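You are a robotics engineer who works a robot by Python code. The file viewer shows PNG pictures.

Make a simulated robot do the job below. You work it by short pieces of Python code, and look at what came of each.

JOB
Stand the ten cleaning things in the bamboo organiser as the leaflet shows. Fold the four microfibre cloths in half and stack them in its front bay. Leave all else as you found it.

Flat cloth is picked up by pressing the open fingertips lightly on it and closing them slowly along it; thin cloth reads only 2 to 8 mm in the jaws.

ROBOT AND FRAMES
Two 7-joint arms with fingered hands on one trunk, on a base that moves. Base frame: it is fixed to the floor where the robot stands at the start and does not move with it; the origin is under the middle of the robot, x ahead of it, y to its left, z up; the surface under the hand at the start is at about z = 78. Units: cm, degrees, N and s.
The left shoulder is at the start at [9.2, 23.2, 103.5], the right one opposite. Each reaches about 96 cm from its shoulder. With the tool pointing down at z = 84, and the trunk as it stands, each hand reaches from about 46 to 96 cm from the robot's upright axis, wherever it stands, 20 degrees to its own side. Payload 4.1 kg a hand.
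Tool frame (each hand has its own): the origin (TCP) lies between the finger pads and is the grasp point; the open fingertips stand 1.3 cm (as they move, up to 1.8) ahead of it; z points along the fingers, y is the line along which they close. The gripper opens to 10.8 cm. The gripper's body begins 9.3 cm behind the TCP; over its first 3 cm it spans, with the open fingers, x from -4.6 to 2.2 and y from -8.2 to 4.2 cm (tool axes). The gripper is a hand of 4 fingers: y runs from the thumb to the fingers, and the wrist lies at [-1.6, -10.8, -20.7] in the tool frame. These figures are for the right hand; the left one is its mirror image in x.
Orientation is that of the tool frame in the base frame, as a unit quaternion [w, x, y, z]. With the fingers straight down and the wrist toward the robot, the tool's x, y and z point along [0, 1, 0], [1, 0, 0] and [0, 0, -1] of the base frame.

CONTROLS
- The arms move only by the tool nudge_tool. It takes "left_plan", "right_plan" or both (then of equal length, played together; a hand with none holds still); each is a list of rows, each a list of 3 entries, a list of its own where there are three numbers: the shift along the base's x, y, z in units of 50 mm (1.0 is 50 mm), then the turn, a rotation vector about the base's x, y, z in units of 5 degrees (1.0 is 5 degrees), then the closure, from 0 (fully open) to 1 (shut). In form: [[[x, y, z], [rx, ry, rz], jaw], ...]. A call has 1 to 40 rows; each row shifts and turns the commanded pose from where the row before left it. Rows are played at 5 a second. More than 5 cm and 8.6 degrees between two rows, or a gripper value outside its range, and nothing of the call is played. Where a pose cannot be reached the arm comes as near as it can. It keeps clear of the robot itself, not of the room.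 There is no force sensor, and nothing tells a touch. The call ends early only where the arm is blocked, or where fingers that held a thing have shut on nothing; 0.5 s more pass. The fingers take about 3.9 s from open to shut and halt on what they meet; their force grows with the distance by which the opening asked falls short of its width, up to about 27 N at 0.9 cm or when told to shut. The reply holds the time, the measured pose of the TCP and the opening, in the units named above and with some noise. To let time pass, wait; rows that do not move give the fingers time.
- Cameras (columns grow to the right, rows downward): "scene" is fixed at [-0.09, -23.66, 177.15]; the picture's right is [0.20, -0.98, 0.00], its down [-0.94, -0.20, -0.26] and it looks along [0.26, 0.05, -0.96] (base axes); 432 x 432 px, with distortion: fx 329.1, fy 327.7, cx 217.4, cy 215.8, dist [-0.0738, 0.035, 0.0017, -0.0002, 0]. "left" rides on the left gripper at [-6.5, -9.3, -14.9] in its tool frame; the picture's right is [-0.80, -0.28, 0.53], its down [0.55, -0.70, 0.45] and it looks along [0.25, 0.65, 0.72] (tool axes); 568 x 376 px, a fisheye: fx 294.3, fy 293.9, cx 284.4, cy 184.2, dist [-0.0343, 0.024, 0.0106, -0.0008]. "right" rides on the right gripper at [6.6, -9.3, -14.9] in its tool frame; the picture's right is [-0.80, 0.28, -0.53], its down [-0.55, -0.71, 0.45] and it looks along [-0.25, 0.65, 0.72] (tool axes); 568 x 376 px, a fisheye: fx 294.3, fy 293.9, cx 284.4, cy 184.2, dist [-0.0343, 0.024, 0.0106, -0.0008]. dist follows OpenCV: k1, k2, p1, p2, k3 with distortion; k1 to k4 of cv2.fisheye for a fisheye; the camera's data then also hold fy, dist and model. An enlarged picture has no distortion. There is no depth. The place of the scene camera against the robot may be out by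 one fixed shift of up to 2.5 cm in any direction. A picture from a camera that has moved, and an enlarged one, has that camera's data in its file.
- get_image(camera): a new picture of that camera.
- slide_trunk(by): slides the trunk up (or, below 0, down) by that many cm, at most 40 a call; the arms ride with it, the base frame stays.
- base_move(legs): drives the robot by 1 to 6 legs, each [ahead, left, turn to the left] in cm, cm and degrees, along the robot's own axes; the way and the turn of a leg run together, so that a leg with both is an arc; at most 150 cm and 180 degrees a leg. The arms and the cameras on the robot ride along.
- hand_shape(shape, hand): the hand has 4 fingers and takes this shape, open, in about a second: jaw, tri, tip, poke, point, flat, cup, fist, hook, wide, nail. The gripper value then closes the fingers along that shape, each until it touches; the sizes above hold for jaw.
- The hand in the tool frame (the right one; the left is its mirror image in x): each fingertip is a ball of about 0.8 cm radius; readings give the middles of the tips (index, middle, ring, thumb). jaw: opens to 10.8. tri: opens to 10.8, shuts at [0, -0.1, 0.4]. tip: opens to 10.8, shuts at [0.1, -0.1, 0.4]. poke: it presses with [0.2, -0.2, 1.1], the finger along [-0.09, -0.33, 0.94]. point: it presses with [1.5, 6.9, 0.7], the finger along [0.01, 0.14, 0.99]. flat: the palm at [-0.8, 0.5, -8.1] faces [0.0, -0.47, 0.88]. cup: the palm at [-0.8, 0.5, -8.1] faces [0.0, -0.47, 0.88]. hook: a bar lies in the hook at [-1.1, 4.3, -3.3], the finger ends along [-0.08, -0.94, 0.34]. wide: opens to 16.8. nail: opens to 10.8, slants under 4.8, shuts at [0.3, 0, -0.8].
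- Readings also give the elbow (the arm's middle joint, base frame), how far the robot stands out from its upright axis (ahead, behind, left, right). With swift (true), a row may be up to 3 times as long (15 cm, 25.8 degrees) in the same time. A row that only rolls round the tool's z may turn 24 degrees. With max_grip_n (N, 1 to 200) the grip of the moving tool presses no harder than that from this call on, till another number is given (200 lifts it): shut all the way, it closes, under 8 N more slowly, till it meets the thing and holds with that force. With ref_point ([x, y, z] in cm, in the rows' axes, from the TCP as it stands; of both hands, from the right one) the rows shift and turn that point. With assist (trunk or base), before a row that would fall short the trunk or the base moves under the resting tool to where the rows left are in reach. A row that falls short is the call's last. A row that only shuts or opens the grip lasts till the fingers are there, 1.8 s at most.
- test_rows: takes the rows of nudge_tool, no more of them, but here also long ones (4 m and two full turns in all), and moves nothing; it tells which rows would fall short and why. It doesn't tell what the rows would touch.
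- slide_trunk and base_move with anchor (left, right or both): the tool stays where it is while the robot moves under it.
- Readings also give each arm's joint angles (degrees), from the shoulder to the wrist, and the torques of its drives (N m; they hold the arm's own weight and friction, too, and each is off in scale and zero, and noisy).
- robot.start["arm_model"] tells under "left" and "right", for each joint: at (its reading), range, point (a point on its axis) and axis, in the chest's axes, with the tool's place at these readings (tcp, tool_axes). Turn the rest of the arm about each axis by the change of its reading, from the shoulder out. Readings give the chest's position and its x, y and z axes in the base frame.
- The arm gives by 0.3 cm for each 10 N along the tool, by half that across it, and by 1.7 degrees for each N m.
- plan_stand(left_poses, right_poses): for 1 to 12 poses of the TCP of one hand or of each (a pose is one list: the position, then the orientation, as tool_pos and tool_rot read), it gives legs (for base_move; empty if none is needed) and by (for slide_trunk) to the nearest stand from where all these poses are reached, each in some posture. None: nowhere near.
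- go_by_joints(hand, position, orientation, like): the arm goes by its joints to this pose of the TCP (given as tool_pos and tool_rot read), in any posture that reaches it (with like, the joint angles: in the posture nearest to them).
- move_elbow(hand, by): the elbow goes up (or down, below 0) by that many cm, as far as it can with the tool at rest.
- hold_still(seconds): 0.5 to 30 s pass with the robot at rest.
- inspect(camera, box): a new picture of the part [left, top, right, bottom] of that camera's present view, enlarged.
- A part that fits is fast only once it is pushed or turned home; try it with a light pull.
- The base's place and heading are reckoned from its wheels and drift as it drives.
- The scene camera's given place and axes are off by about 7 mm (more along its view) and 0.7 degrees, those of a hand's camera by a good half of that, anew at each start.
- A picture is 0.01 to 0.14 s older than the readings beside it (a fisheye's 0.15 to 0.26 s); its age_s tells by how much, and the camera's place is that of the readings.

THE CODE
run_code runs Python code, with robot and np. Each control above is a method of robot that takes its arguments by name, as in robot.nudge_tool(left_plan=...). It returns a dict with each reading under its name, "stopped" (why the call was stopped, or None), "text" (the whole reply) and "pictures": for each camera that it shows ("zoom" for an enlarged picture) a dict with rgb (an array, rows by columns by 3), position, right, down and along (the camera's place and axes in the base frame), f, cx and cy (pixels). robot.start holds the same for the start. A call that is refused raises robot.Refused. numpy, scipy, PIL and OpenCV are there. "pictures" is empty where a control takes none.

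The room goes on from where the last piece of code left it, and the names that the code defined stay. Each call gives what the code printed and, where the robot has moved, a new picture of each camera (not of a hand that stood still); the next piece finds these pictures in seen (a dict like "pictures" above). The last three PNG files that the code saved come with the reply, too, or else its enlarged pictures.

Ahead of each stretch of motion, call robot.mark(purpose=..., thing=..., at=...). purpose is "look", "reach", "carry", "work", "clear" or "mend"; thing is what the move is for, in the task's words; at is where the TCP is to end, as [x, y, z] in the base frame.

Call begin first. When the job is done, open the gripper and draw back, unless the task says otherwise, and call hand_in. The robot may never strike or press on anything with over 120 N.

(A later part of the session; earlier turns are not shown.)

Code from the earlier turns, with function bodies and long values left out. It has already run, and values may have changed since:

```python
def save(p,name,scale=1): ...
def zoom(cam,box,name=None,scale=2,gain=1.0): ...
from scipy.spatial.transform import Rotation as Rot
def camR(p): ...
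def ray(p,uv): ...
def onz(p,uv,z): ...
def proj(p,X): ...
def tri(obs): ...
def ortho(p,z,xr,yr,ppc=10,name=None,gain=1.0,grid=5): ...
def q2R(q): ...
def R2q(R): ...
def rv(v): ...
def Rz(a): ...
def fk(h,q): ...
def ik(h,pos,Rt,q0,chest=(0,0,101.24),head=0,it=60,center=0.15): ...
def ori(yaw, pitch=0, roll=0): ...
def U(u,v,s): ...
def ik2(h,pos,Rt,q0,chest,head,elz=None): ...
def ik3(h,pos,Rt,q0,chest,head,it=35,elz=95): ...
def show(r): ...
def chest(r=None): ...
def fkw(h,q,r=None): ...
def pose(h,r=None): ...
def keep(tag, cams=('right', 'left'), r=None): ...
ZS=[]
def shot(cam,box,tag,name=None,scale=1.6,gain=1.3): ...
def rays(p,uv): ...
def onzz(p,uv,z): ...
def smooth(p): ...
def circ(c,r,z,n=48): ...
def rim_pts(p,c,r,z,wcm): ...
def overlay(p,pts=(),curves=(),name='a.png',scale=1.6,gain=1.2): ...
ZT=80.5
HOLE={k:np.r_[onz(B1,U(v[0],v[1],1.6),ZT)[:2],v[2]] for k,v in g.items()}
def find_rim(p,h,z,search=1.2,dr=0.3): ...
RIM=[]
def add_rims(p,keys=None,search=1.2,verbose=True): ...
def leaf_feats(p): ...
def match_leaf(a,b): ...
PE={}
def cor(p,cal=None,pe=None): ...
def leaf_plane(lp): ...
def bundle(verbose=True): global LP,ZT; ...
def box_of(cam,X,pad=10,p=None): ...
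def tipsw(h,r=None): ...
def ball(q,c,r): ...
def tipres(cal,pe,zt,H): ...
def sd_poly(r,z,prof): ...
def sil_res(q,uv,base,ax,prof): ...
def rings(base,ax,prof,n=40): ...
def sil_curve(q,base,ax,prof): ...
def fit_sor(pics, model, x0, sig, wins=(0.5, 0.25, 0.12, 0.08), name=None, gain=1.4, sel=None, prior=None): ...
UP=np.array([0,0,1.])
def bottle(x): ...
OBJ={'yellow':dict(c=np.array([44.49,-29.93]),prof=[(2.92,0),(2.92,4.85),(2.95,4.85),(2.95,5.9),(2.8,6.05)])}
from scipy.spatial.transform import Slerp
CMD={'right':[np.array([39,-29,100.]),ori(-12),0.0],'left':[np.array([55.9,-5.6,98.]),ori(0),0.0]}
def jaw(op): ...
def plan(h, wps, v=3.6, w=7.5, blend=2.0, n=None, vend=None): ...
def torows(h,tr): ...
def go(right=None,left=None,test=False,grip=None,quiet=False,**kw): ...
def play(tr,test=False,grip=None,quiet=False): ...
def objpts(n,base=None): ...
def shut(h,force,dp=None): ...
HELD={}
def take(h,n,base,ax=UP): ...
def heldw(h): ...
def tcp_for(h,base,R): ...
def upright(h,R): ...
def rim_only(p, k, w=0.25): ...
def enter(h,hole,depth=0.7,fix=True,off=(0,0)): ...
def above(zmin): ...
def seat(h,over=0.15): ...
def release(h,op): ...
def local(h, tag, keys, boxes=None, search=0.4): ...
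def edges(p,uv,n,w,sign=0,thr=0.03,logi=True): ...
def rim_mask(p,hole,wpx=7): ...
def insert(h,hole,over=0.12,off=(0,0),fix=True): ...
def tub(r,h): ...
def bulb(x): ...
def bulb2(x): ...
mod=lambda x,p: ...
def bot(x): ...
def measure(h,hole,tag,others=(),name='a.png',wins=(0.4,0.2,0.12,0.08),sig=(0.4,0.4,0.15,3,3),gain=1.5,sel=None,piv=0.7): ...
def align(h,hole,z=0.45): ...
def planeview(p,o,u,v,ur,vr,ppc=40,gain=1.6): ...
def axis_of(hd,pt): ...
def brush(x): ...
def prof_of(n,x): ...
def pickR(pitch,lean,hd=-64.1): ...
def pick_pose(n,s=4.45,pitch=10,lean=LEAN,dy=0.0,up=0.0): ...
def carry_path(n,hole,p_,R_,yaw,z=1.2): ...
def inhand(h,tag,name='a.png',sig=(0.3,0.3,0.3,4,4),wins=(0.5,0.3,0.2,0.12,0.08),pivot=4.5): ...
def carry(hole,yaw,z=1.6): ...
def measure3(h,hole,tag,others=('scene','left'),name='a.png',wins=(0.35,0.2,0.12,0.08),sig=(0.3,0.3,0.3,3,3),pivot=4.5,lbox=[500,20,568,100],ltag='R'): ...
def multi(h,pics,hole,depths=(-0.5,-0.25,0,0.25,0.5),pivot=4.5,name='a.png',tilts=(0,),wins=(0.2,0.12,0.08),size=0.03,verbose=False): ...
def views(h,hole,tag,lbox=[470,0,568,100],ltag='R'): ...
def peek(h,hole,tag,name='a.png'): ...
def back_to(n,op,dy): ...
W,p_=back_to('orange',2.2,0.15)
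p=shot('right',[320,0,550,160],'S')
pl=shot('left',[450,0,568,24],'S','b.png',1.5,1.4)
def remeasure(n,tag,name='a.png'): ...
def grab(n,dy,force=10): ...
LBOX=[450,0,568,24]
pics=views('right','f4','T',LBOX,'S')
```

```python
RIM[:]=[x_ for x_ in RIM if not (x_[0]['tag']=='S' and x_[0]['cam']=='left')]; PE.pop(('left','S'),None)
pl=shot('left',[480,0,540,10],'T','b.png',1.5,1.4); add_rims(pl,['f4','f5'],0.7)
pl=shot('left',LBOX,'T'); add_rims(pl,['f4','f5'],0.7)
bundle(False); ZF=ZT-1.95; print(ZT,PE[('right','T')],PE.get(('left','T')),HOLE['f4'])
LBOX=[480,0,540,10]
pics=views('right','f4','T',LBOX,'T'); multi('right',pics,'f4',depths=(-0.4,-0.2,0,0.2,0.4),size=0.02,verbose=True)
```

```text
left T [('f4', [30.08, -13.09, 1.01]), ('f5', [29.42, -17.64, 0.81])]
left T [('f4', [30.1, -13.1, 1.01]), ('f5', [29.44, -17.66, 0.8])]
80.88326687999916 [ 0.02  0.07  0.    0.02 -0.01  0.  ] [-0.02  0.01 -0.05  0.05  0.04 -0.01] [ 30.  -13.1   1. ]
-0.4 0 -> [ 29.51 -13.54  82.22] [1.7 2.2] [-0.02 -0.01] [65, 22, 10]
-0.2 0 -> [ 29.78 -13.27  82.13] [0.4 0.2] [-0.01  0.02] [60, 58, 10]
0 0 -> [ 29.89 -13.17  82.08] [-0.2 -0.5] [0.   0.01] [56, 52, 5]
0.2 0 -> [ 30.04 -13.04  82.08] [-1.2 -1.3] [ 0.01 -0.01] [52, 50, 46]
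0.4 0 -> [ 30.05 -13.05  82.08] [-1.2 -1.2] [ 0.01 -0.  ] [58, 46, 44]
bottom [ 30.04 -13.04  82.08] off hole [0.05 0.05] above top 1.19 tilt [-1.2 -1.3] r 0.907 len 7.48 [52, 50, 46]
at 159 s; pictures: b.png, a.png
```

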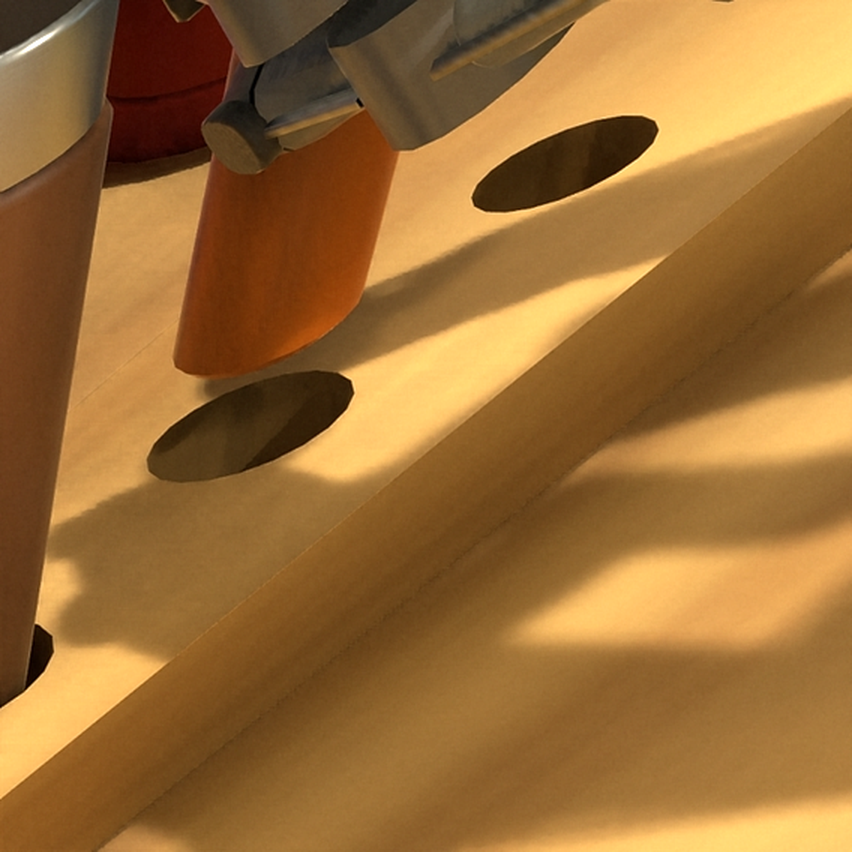

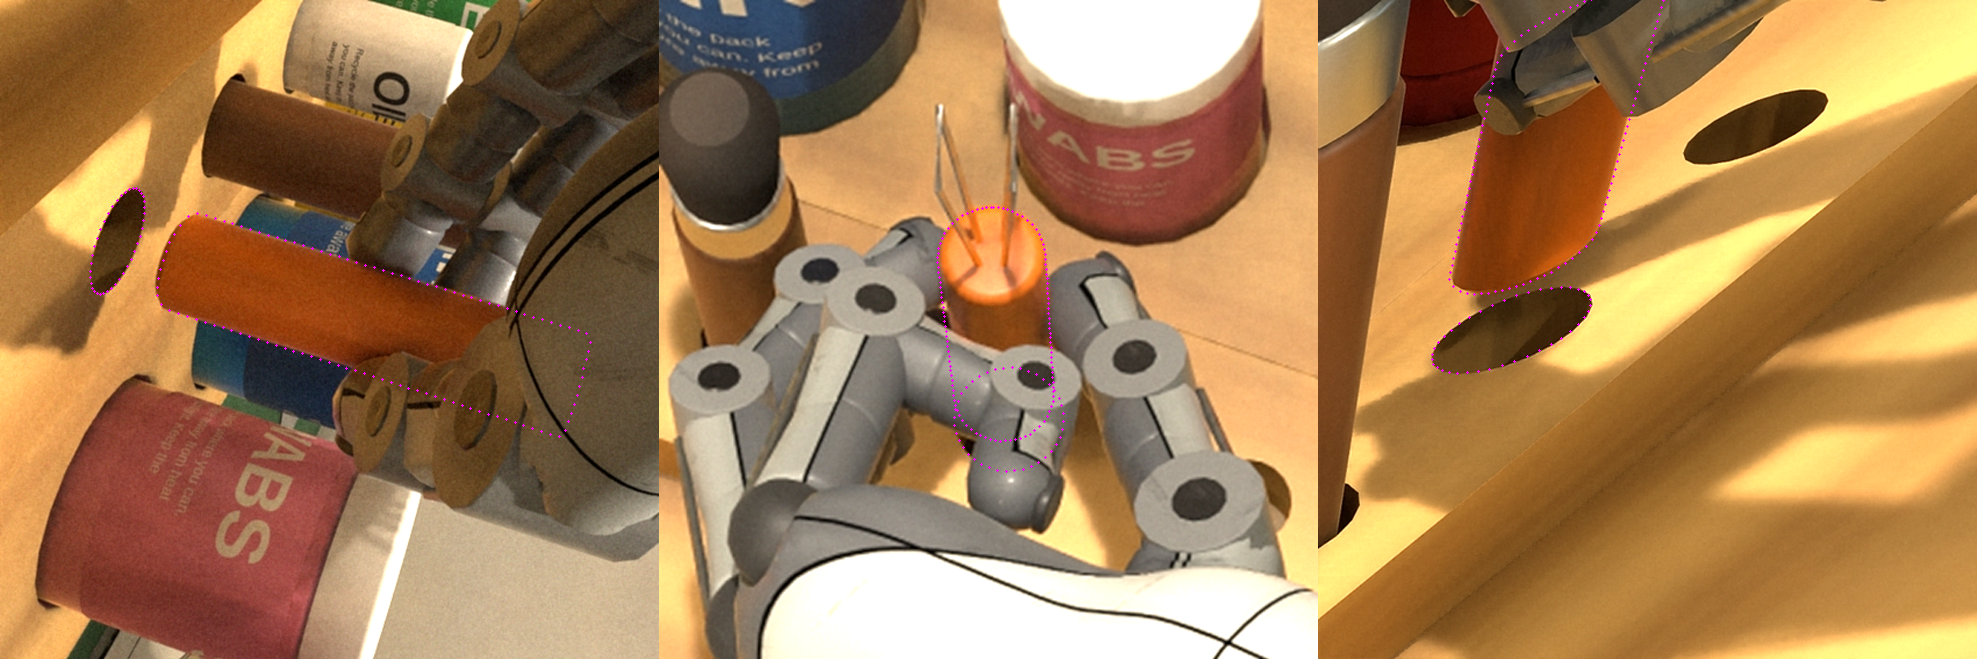

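```python
OBJ['orange']['prof']=prof_of('orange',[0.895,7.48])
r=align('right','f4',0.45)
local('right','T2',['f5','f6'],search=0.6)
pics=views('right','f4','T2',LBOX,'T'); multi('right',pics,'f4',depths=(-0.15,0,0.15),size=0.008,verbose=True,name='b.png')
b,a=heldw('right'); assert np.linalg.norm(b[:2]-HOLE['f4'][:2])<0.17
r=enter('right','f4',0.8); peek('right','f4','T2')
```

```text
t 160.0 right at [ 29.86 -13.08  86.02] err [-0.04 -0.1  -0.01] rot err [-0.  -0.1  0.2] open 1.4 q [ 114   49  -88  131 -144   32 -164] elb [11.7, -56.5, 113.6]
rims ['f5', 'f6'] pose error [ 0.06 -0.03  0.    0.02 -0.   -0.02]
-0.15 0 -> [ 30.03 -13.23  81.29] [-0.1  1. ] [ 0. -0.] [68, 60, 62]
0 0 -> [ 30.03 -13.23  81.29] [-0.1  1. ] [ 0. -0.] [69, 61, 62]
0.15 0 -> [ 30.03 -13.23  81.29] [-0.1  1. ] [ 0. -0.] [67, 58, 62]
bottom [ 30.03 -13.23  81.29] off hole [ 0.04 -0.13] above top 0.41 tilt [-0.1  1. ] r 0.897 len 7.46 [69, 61, 62]
t 161.5 right at [ 29.87 -12.95  84.8 ] err [-0.   -0.02 -0.02] rot err [-0.   0.   0.1] open 1.4 q [ 110   48  -87  132 -147   33 -163] elb [12.5, -56.8, 111.8]
at 162 s; pictures: scene, right, b.png, a.png
```

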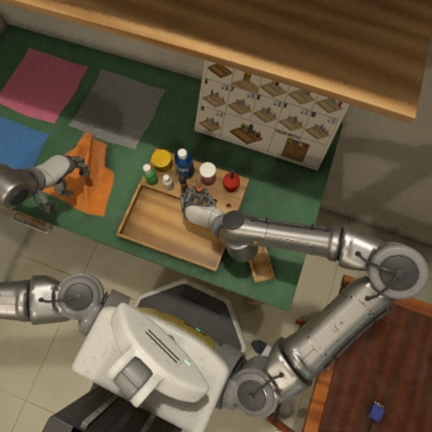

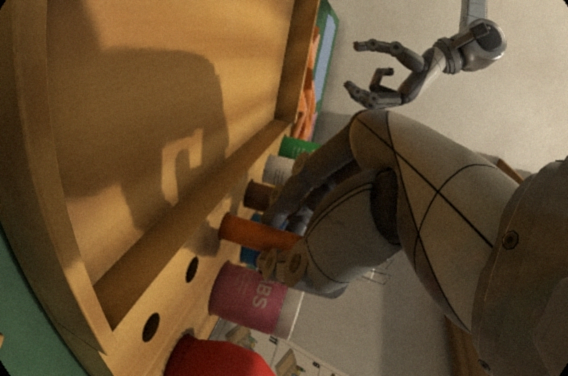

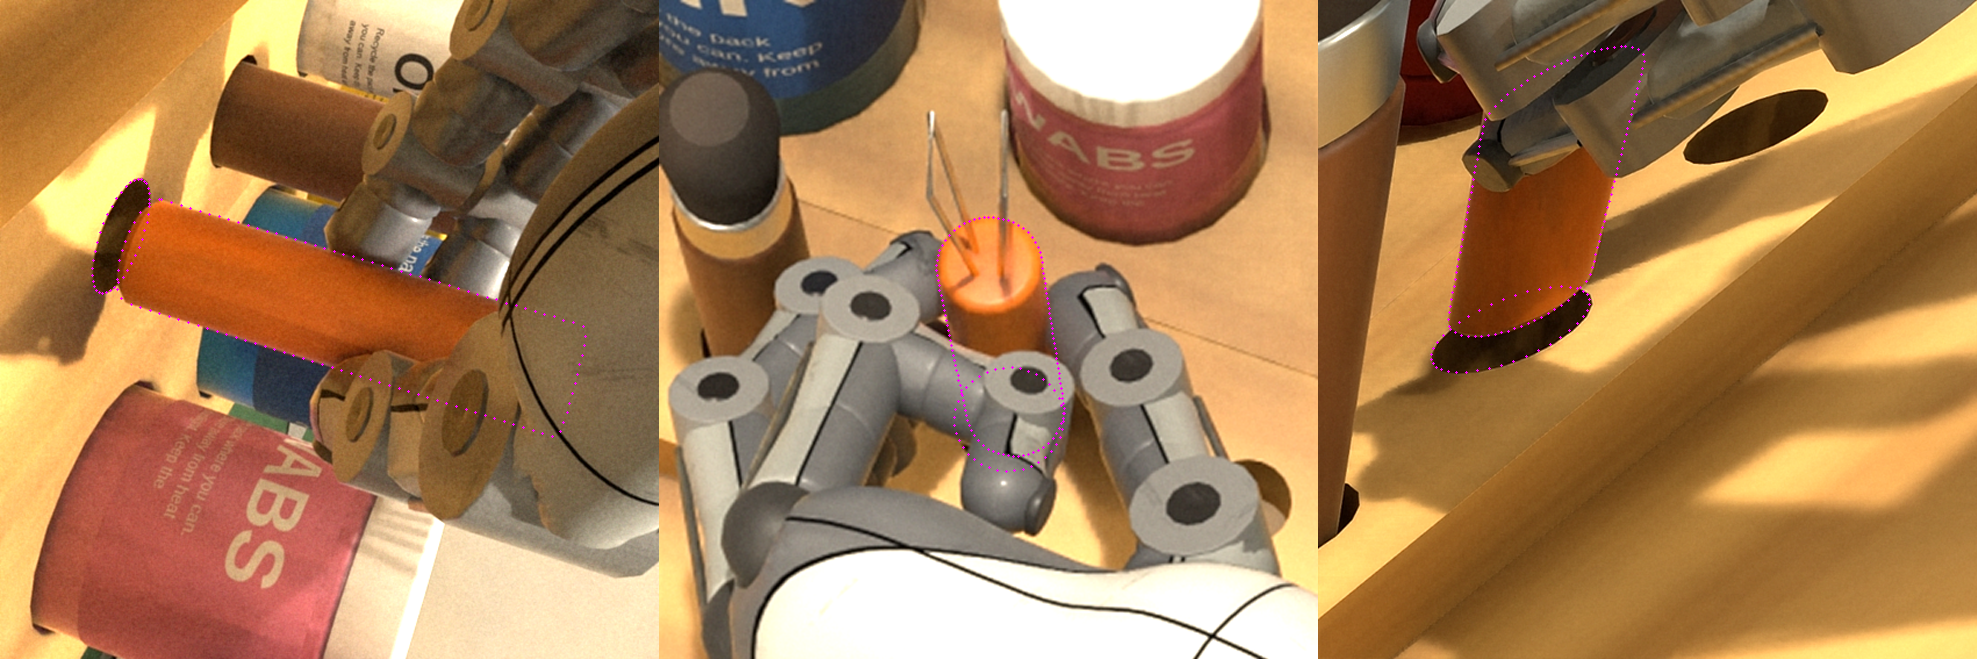

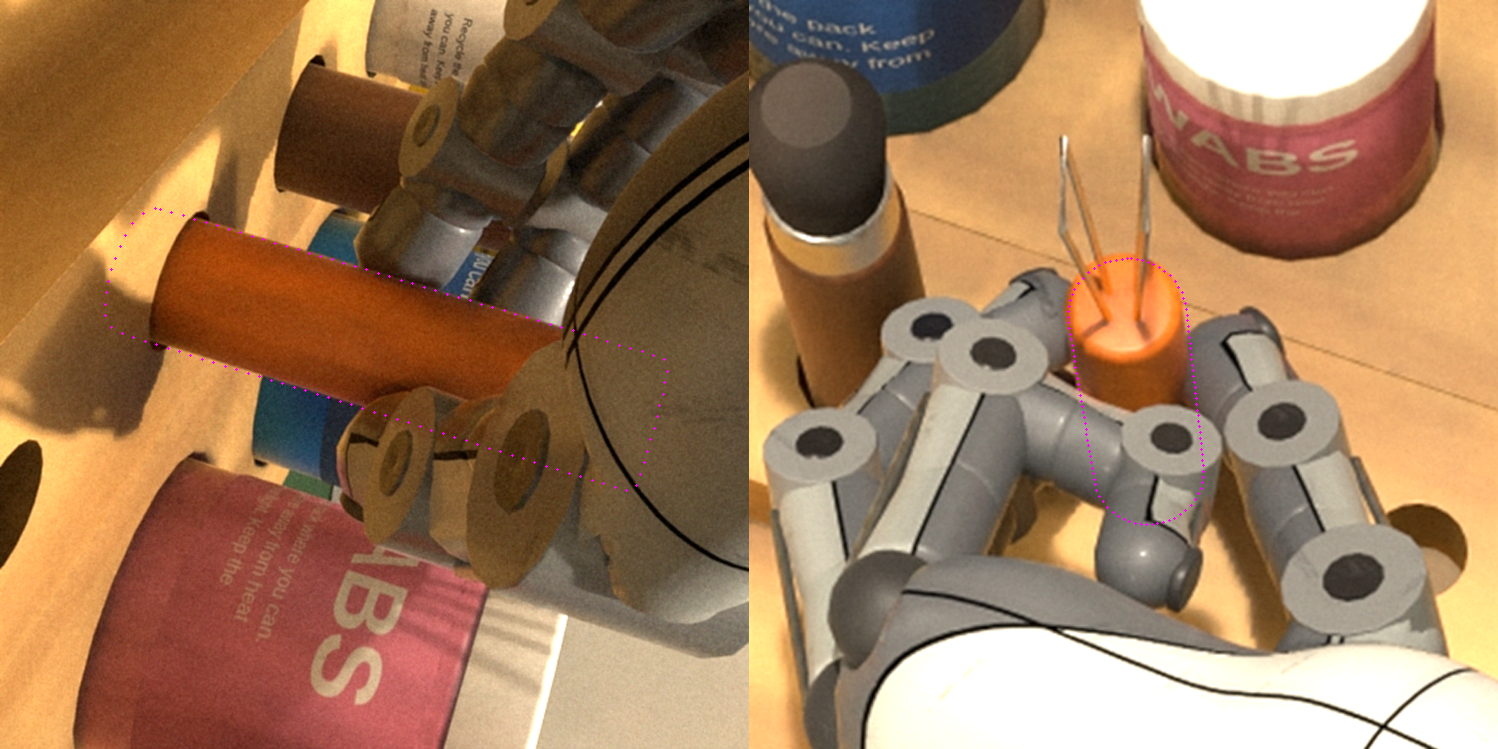

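```python
r=seat('right',0.15)
robot.mark(purpose='clear',thing='orange keycap puller',at=(CMD['right'][0]+[-5,-1,3]).tolist())
r=release('right',2.3)
for n in ('p1','p2'):
    OBJ[n]['b']=OBJ[n]['b']+[-0.05,-0.05,0]; OBJ[n]['b'][2]=80.04; OBJ[n]['hd']=-64.2; OBJ[n]['a']=axis_of(-64.2,0); OBJ[n]['prof']=brush([0.695,8.27,0.5,9.6,0.6,11.75,0.35,12.65])
W,p_=back_to('p2',1.9,0.1)
robot.mark(purpose='reach',thing='purple brush',at=p_.tolist())
r=go(W,blend=1.2,v=3.4); robot.hold_still(seconds=0.5)
remeasure('p2','U')
```

```text
t 163.0 right at [ 29.88 -13.    83.49] err [ 0.01 -0.07 -0.03] rot err [-0.1  0.   0.2] open 1.4 q [ 108   48  -86  132 -149   34 -163] elb [13.2, -57.0, 110.5]
dtorque [-0.19 -0.46 -0.02  0.03 -0.02  0.05  0.  ]
t 164.5 right at [ 29.88 -13.    83.49] err [ 0.01 -0.07 -0.03] rot err [-0.1  0.   0.2] open 2.29 q [ 108   48  -86  132 -149   34 -163] elb [13.2, -57.0, 110.5]
t 169.4 right at [ 19.42 -32.44  83.36] err [-0.03 -0.04  0.  ] rot err [-0.1 -0.   0.4] open 2.0 q [  93   89  -92  132  -64   22 -167] elb [-9.0, -73.4, 105.4]
fit [ 17.47 -28.22  80.18 -64.19] inliers [(67, 69), (68, 82)]
moved by [-0.13 -0.01  0.14] 0.01159370628555223
at 170 s; pictures: scene, right, a.png
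```

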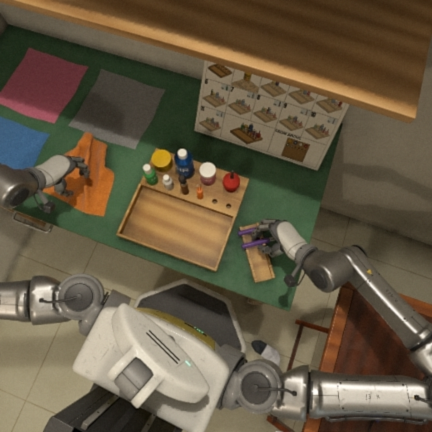

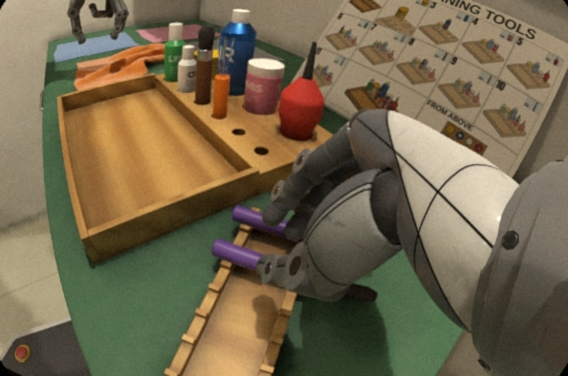

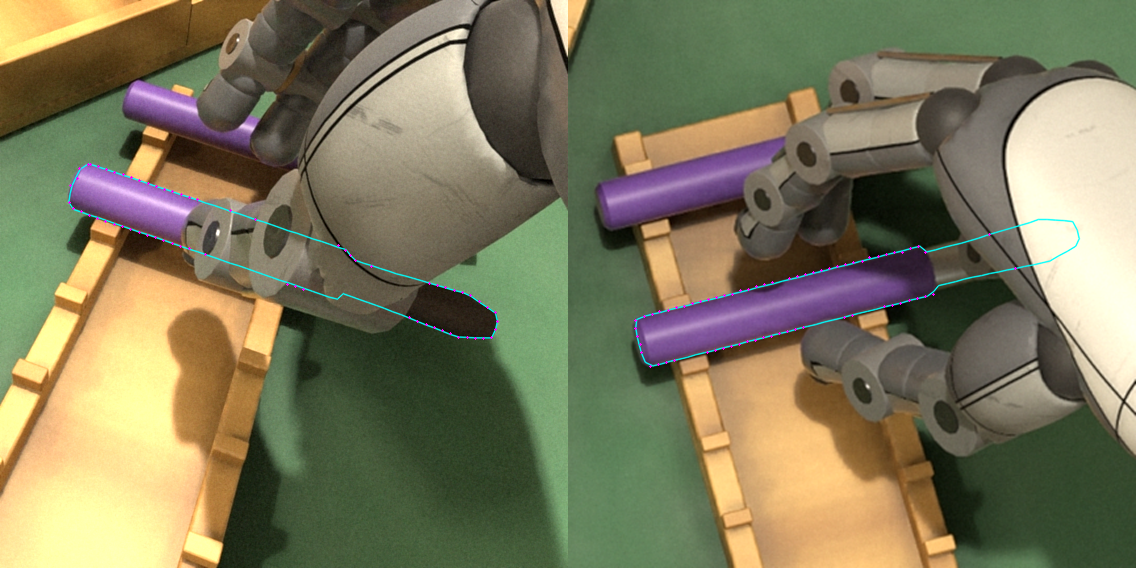

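```python
OBJ['p2']['b']=OBJ['p2']['b']+[0.04,0.03,-0.07]
grab('p2',0.1)
r=carry('f5',100,1.1); robot.hold_still(seconds=0.5)
local('right','V',['f5','f6'],search=0.6)
LBOX=[490,0,550,6]
pics=views('right','f5','V',LBOX,'T'); multi('right',pics,'f5',depths=(-0.4,-0.2,0,0.2,0.4),size=0.015,verbose=True)
```

```text
t 171.4 right at [ 19.38 -32.41  80.52] err [ 0.02 -0.04  0.09] rot err [-0.1 -0.   0.3] open 2.0 q [  90   88  -94  132  -68   19 -166] elb [-8.2, -73.5, 104.4]
t 172.9 right at [ 19.36 -32.41  80.47] err [ 0.   -0.04  0.04] rot err [0.  0.  0.3] open 0.77 q [  90   88  -94  132  -68   19 -166] elb [-8.2, -73.5, 104.4]
tips [[0.92, 1.14, 0.53], [-0.96, 1.23, 0.44], [-2.74, -0.77, -6.5], [0.02, -1.35, 0.32]]
fit [ 0.2  -0.06 -0.03  0.49 -0.27] inliers [(64, 67), (63, 74)]
in hand {'n': 'p2', 'b': array([ 3.97, -0.12,  2.34]), 'a': array([-0.89,  0.01, -0.46])}
t 177.5 right at [ 29.12 -17.55  86.56] err [ 0.05  0.06 -0.02] rot err [-0.2  0.3  0.1] open 0.79 q [ 110   57  -86  136 -144   32 -167] elb [8.8, -61.3, 111.8]
rims ['f5', 'f6'] pose error [ 0.05 -0.01 -0.02  0.02  0.01 -0.02]
-0.4 0 -> [ 29.23 -18.02  81.82] [-1.1  2.1] [-0.02 -0.01] [53, 26, 3]
-0.2 0 -> [ 29.45 -17.83  81.71] [-0.6  2.1] [-0.01  0.01] [48, 72, 4]
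0 0 -> [ 29.55 -17.76  81.69] [-1.   1.7] [-0.    0.01] [46, 71, 49]
0.2 0 -> [ 29.55 -17.76  81.69] [-1.   1.7] [-0.01  0.01] [45, 72, 50]
0.4 0 -> [ 29.6  -17.7   81.68] [-0.7  1.5] [-0.    0.01] [42, 51, 12]
bottom [ 29.55 -17.76  81.69] off hole [ 0.22 -0.11] above top 0.8 tilt [-1.   1.7] r 0.691 len 12.74 [45, 72, 50]
at 178 s; pictures: scene, right, b.png, a.png
```

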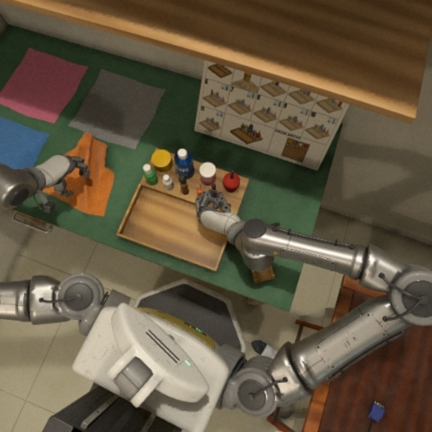

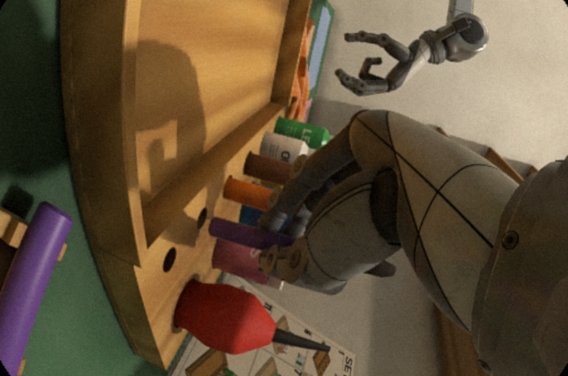

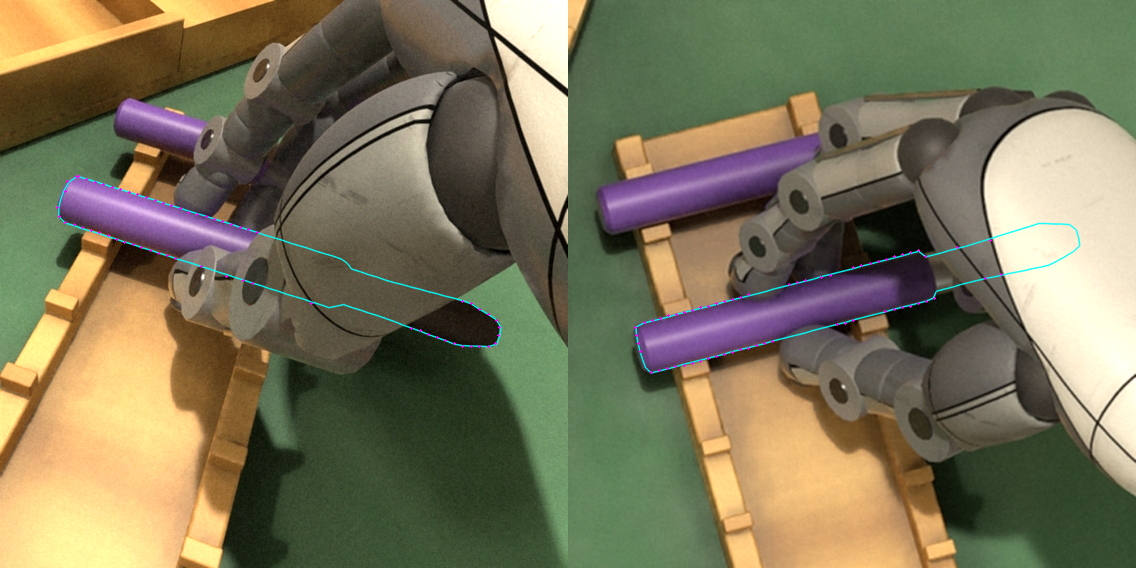

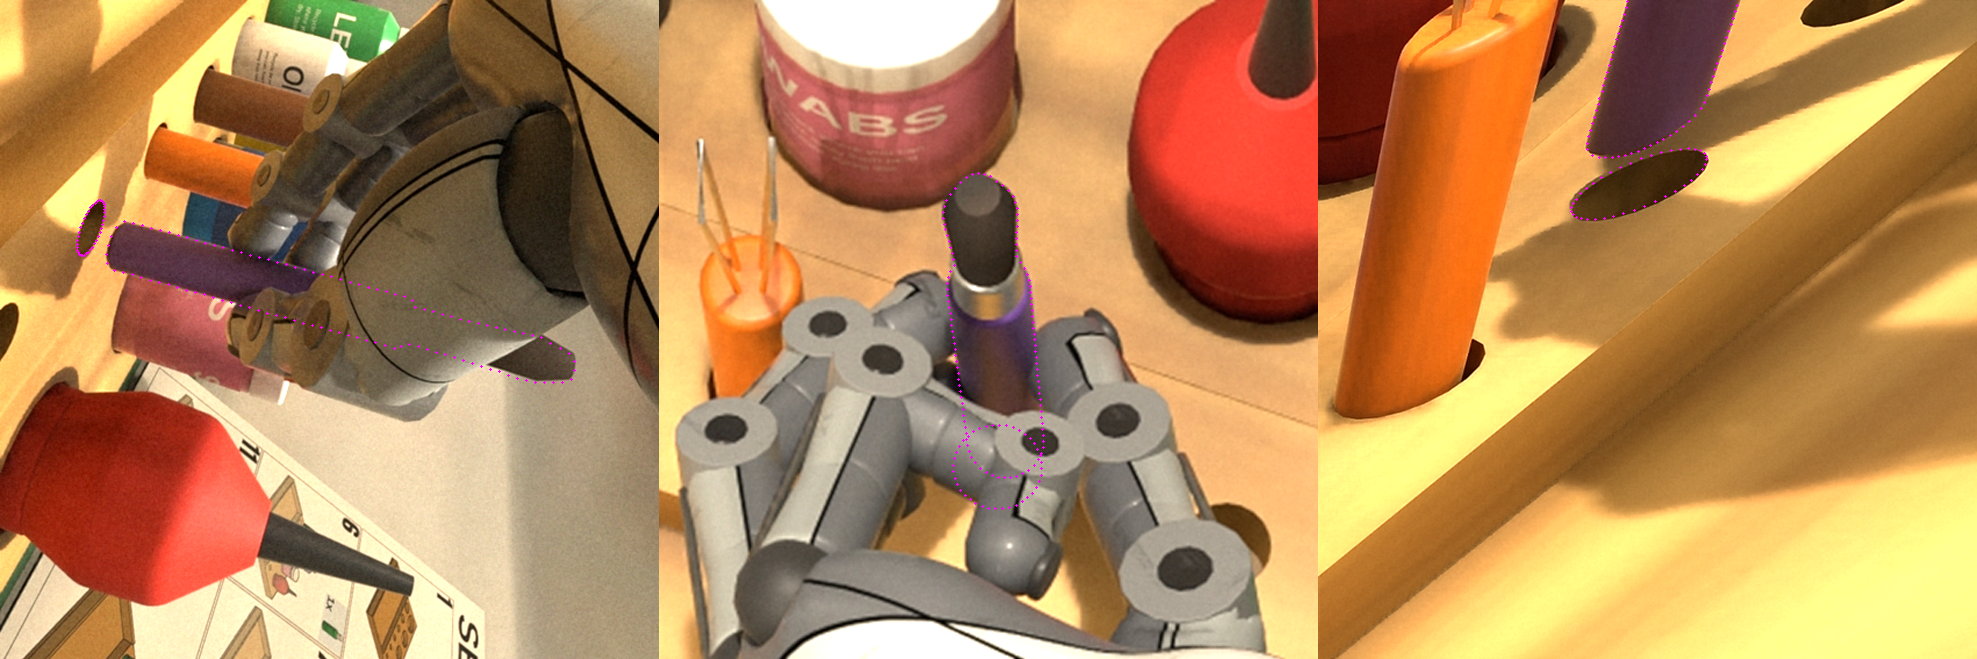

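```python
r=align('right','f5',0.45)
local('right','V2',['f6'],search=0.6)
pics=views('right','f5','V2',LBOX,'T'); multi('right',pics,'f5',depths=(-0.15,0,0.15),size=0.008,verbose=True,name='b.png')
b,a=heldw('right'); assert np.linalg.norm(b[:2]-HOLE['f5'][:2])<0.17
r=enter('right','f5',0.8); peek('right','f5','V2')
```

```text
t 178.9 right at [ 29.   -17.58  86.26] err [0.07 0.07 0.02] rot err [-0.1 -0.1  0. ] open 0.74 q [ 107   58  -84  136 -146   32 -166] elb [8.9, -62.0, 110.6]
rims ['f6'] pose error [ 0.08 -0.1   0.01 -0.01 -0.01 -0.02]
-0.15 0 -> [ 29.45 -17.7   81.41] [-0.8  0.4] [0. 0.] [49, 68, 51]
0 0 -> [ 29.46 -17.7   81.41] [-0.9  0.4] [0. 0.] [55, 69, 49]
0.15 0 -> [ 29.46 -17.7   81.41] [-0.9  0.4] [0. 0.] [51, 68, 53]
bottom [ 29.46 -17.7   81.41] off hole [ 0.13 -0.05] above top 0.53 tilt [-0.9  0.4] r 0.692 len 12.76 [55, 69, 49]
t 180.4 right at [ 28.92 -17.6   84.96] err [0.04 0.03 0.04] rot err [-0.3  0.2 -0. ] open 0.77 q [ 105   57  -84  136 -147   32 -165] elb [9.4, -62.1, 109.6]
at 180 s; pictures: scene, right, b.png, a.png
```

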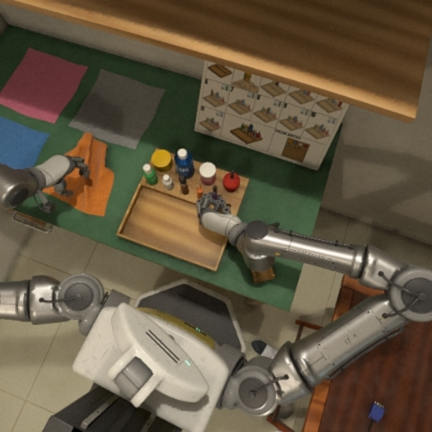

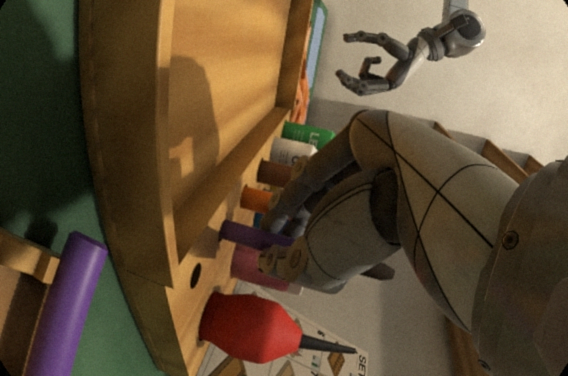

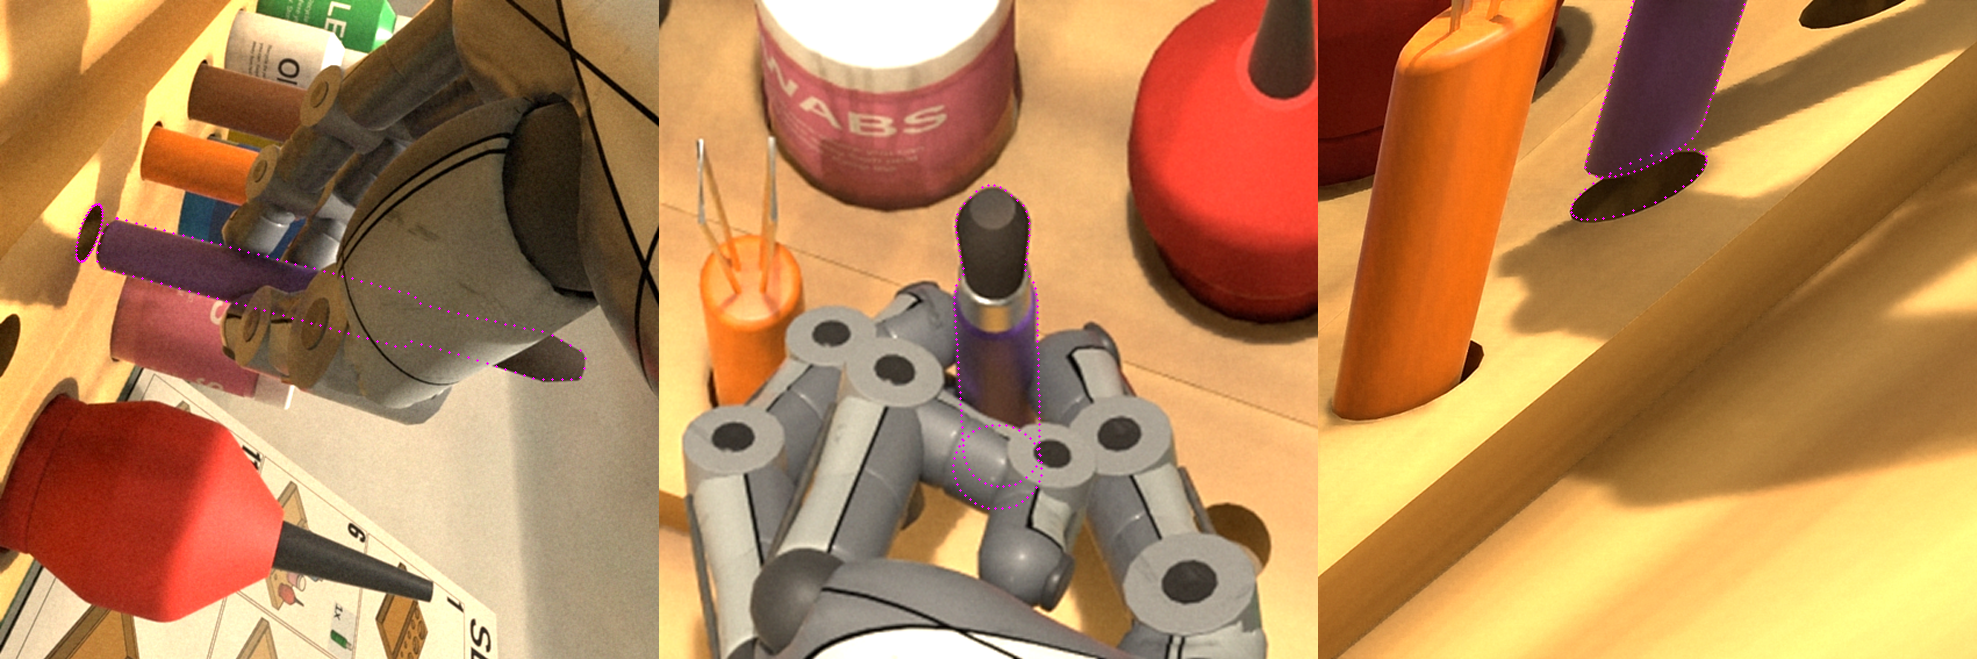

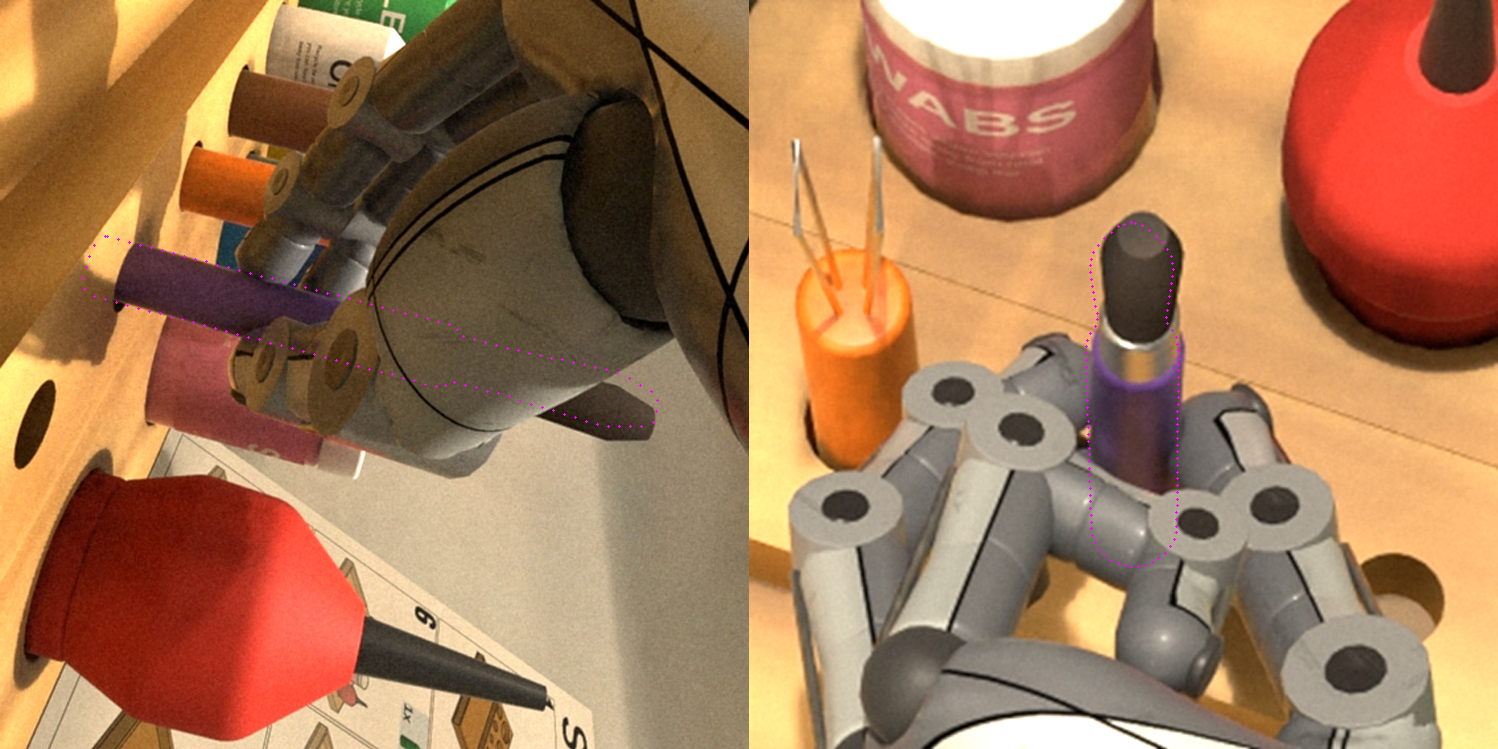

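```python
r=seat('right',0.12); peek('right','f5','V2','b.png')
robot.mark(purpose='clear',thing='purple brush',at=(CMD['right'][0]+[-5,-1,3]).tolist())
r=release('right',2.1)
OBJ['p1']['prof']=OBJ['p2']['prof']; OBJ['p1']['b']=OBJ['p1']['b']+[-0.08,0,0.06]
W,p_=back_to('p1',2.1,0.0)
robot.mark(purpose='reach',thing='second purple brush',at=p_.tolist())
r=go(W,blend=1.2,v=3.4); robot.hold_still(seconds=0.5)
remeasure('p1','W')
```

```text
t 181.9 right at [ 28.98 -17.64  83.66] err [ 0.1  -0.01  0.01] rot err [-0.2  0.1 -0. ] open 0.79 q [ 103   56  -84  137 -149   33 -165] elb [10.0, -62.3, 108.3]
dtorque [-0.32  0.17  0.02  0.21 -0.03 -0.02  0.  ]
t 183.4 right at [ 28.98 -17.64  83.67] err [ 0.1  -0.01  0.02] rot err [-0.2  0.1 -0. ] open 2.03 q [ 103   56  -84  137 -149   33 -165] elb [10.0, -62.3, 108.3]
t 187.6 right at [ 23.08 -30.64  83.46] err [ 0.04 -0.01  0.03] rot err [0.  0.  0.4] open 2.03 q [  96   82  -95  126  -65   21 -164] elb [-4.6, -72.1, 106.1]
fit [ 20.96 -26.5   80.13 -64.17] inliers [(72, 74), (67, 78)]
moved by [-0.15 -0.01  0.03] 0.027890925298905245
at 188 s; pictures: scene, right, b.png, a.png
```

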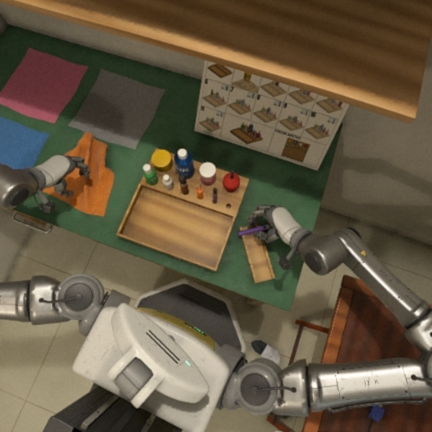

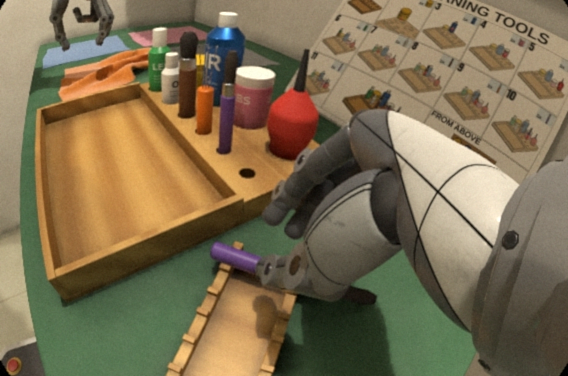

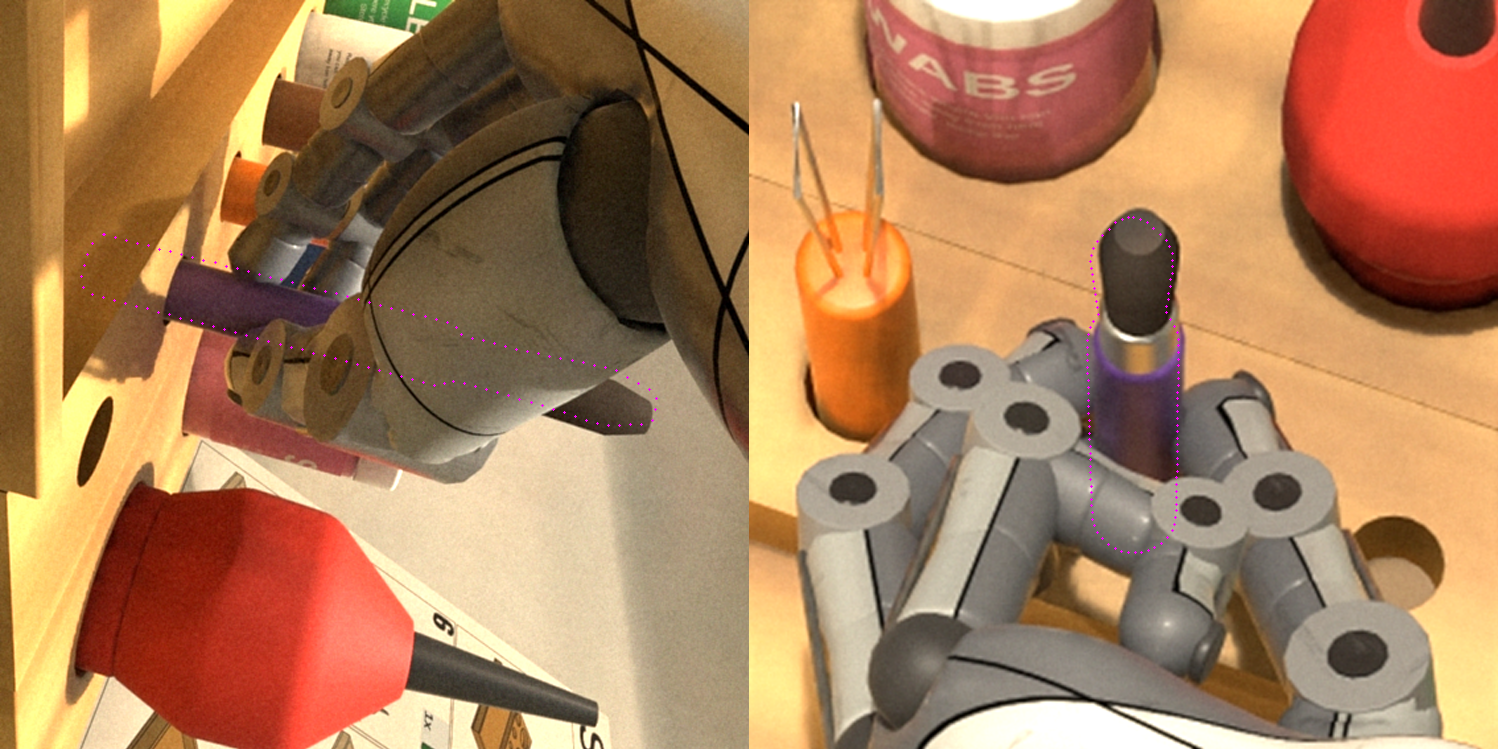

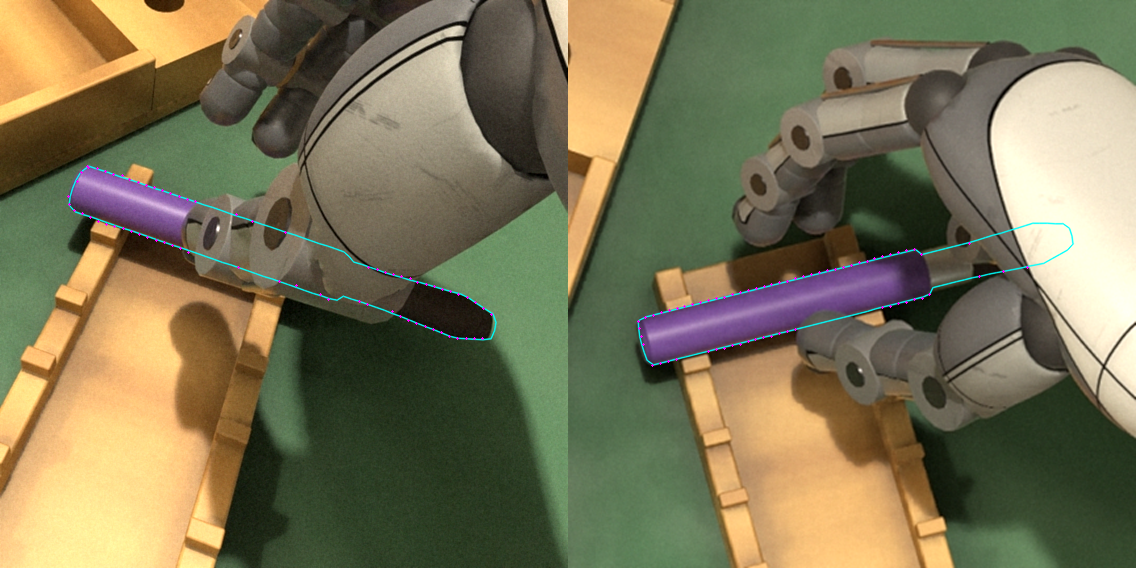

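```python
grab('p1',0.0)
r=carry('f6',98,1.1); robot.hold_still(seconds=0.5)
local('right','X',['f6'],search=0.6)
LBOX=[490,0,566,4]
pics=views('right','f6','X',LBOX,'T'); multi('right',pics,'f6',depths=(-0.4,-0.2,0,0.2,0.4),size=0.008,verbose=True)
```

```text
t 189.4 right at [ 22.94 -30.64  80.46] err [ 0.04 -0.   -0.  ] rot err [0.  0.  0.3] open 2.03 q [  93   81  -96  127  -69   18 -162] elb [-3.8, -72.2, 105.0]
t 190.9 right at [ 22.93 -30.63  80.51] err [0.03 0.01 0.05] rot err [0.  0.  0.3] open 0.74 q [  93   81  -96  127  -69   18 -162] elb [-3.8, -72.2, 105.0]
tips [[0.85, 1.13, 0.49], [-0.9, 1.18, 0.41], [-2.65, -0.79, -6.56], [0.06, -1.32, 0.27]]
fit [ 0.02 -0.07 -0.06  0.96 -1.14] inliers [(66, 68), (66, 72)]
in hand {'n': 'p1', 'b': array([ 3.97, -0.11,  2.39]), 'a': array([-0.88,  0.02, -0.47])}
t 195.4 right at [ 28.52 -22.02  86.6 ] err [ 0.1   0.01 -0.02] rot err [-0.1 -0.   0.1] open 0.68 q [ 107   65  -86  138 -142   28 -170] elb [4.9, -65.2, 110.8]
rims ['f6'] pose error [ 0.03 -0.02 -0.   -0.    0.   -0.01]
-0.4 0 -> [ 28.49 -22.36  81.99] [0.2 1.2] [-0.01 -0.  ] [41, 40, 16]
-0.2 0 -> [ 28.61 -22.3   81.93] [-0.3  0.9] [-0.01  0.  ] [45, 45, 17]
0 0 -> [ 28.96 -22.06  81.85] [-2.  -0.2] [-0.  0.] [52, 53, 20]
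0.2 0 -> [ 29.05 -22.03  81.81] [-1.5  0.4] [0.   0.01] [59, 34, 92]
0.4 0 -> [ 29.04 -22.03  81.8 ] [-1.1  0.7] [-0.    0.01] [57, 34, 91]
bottom [ 29.05 -22.03  81.81] off hole [ 0.36 -0.02] above top 0.93 tilt [-1.5  0.4] r 0.692 len 12.84 [59, 34, 92]
at 196 s; pictures: scene, right, b.png, a.png
```

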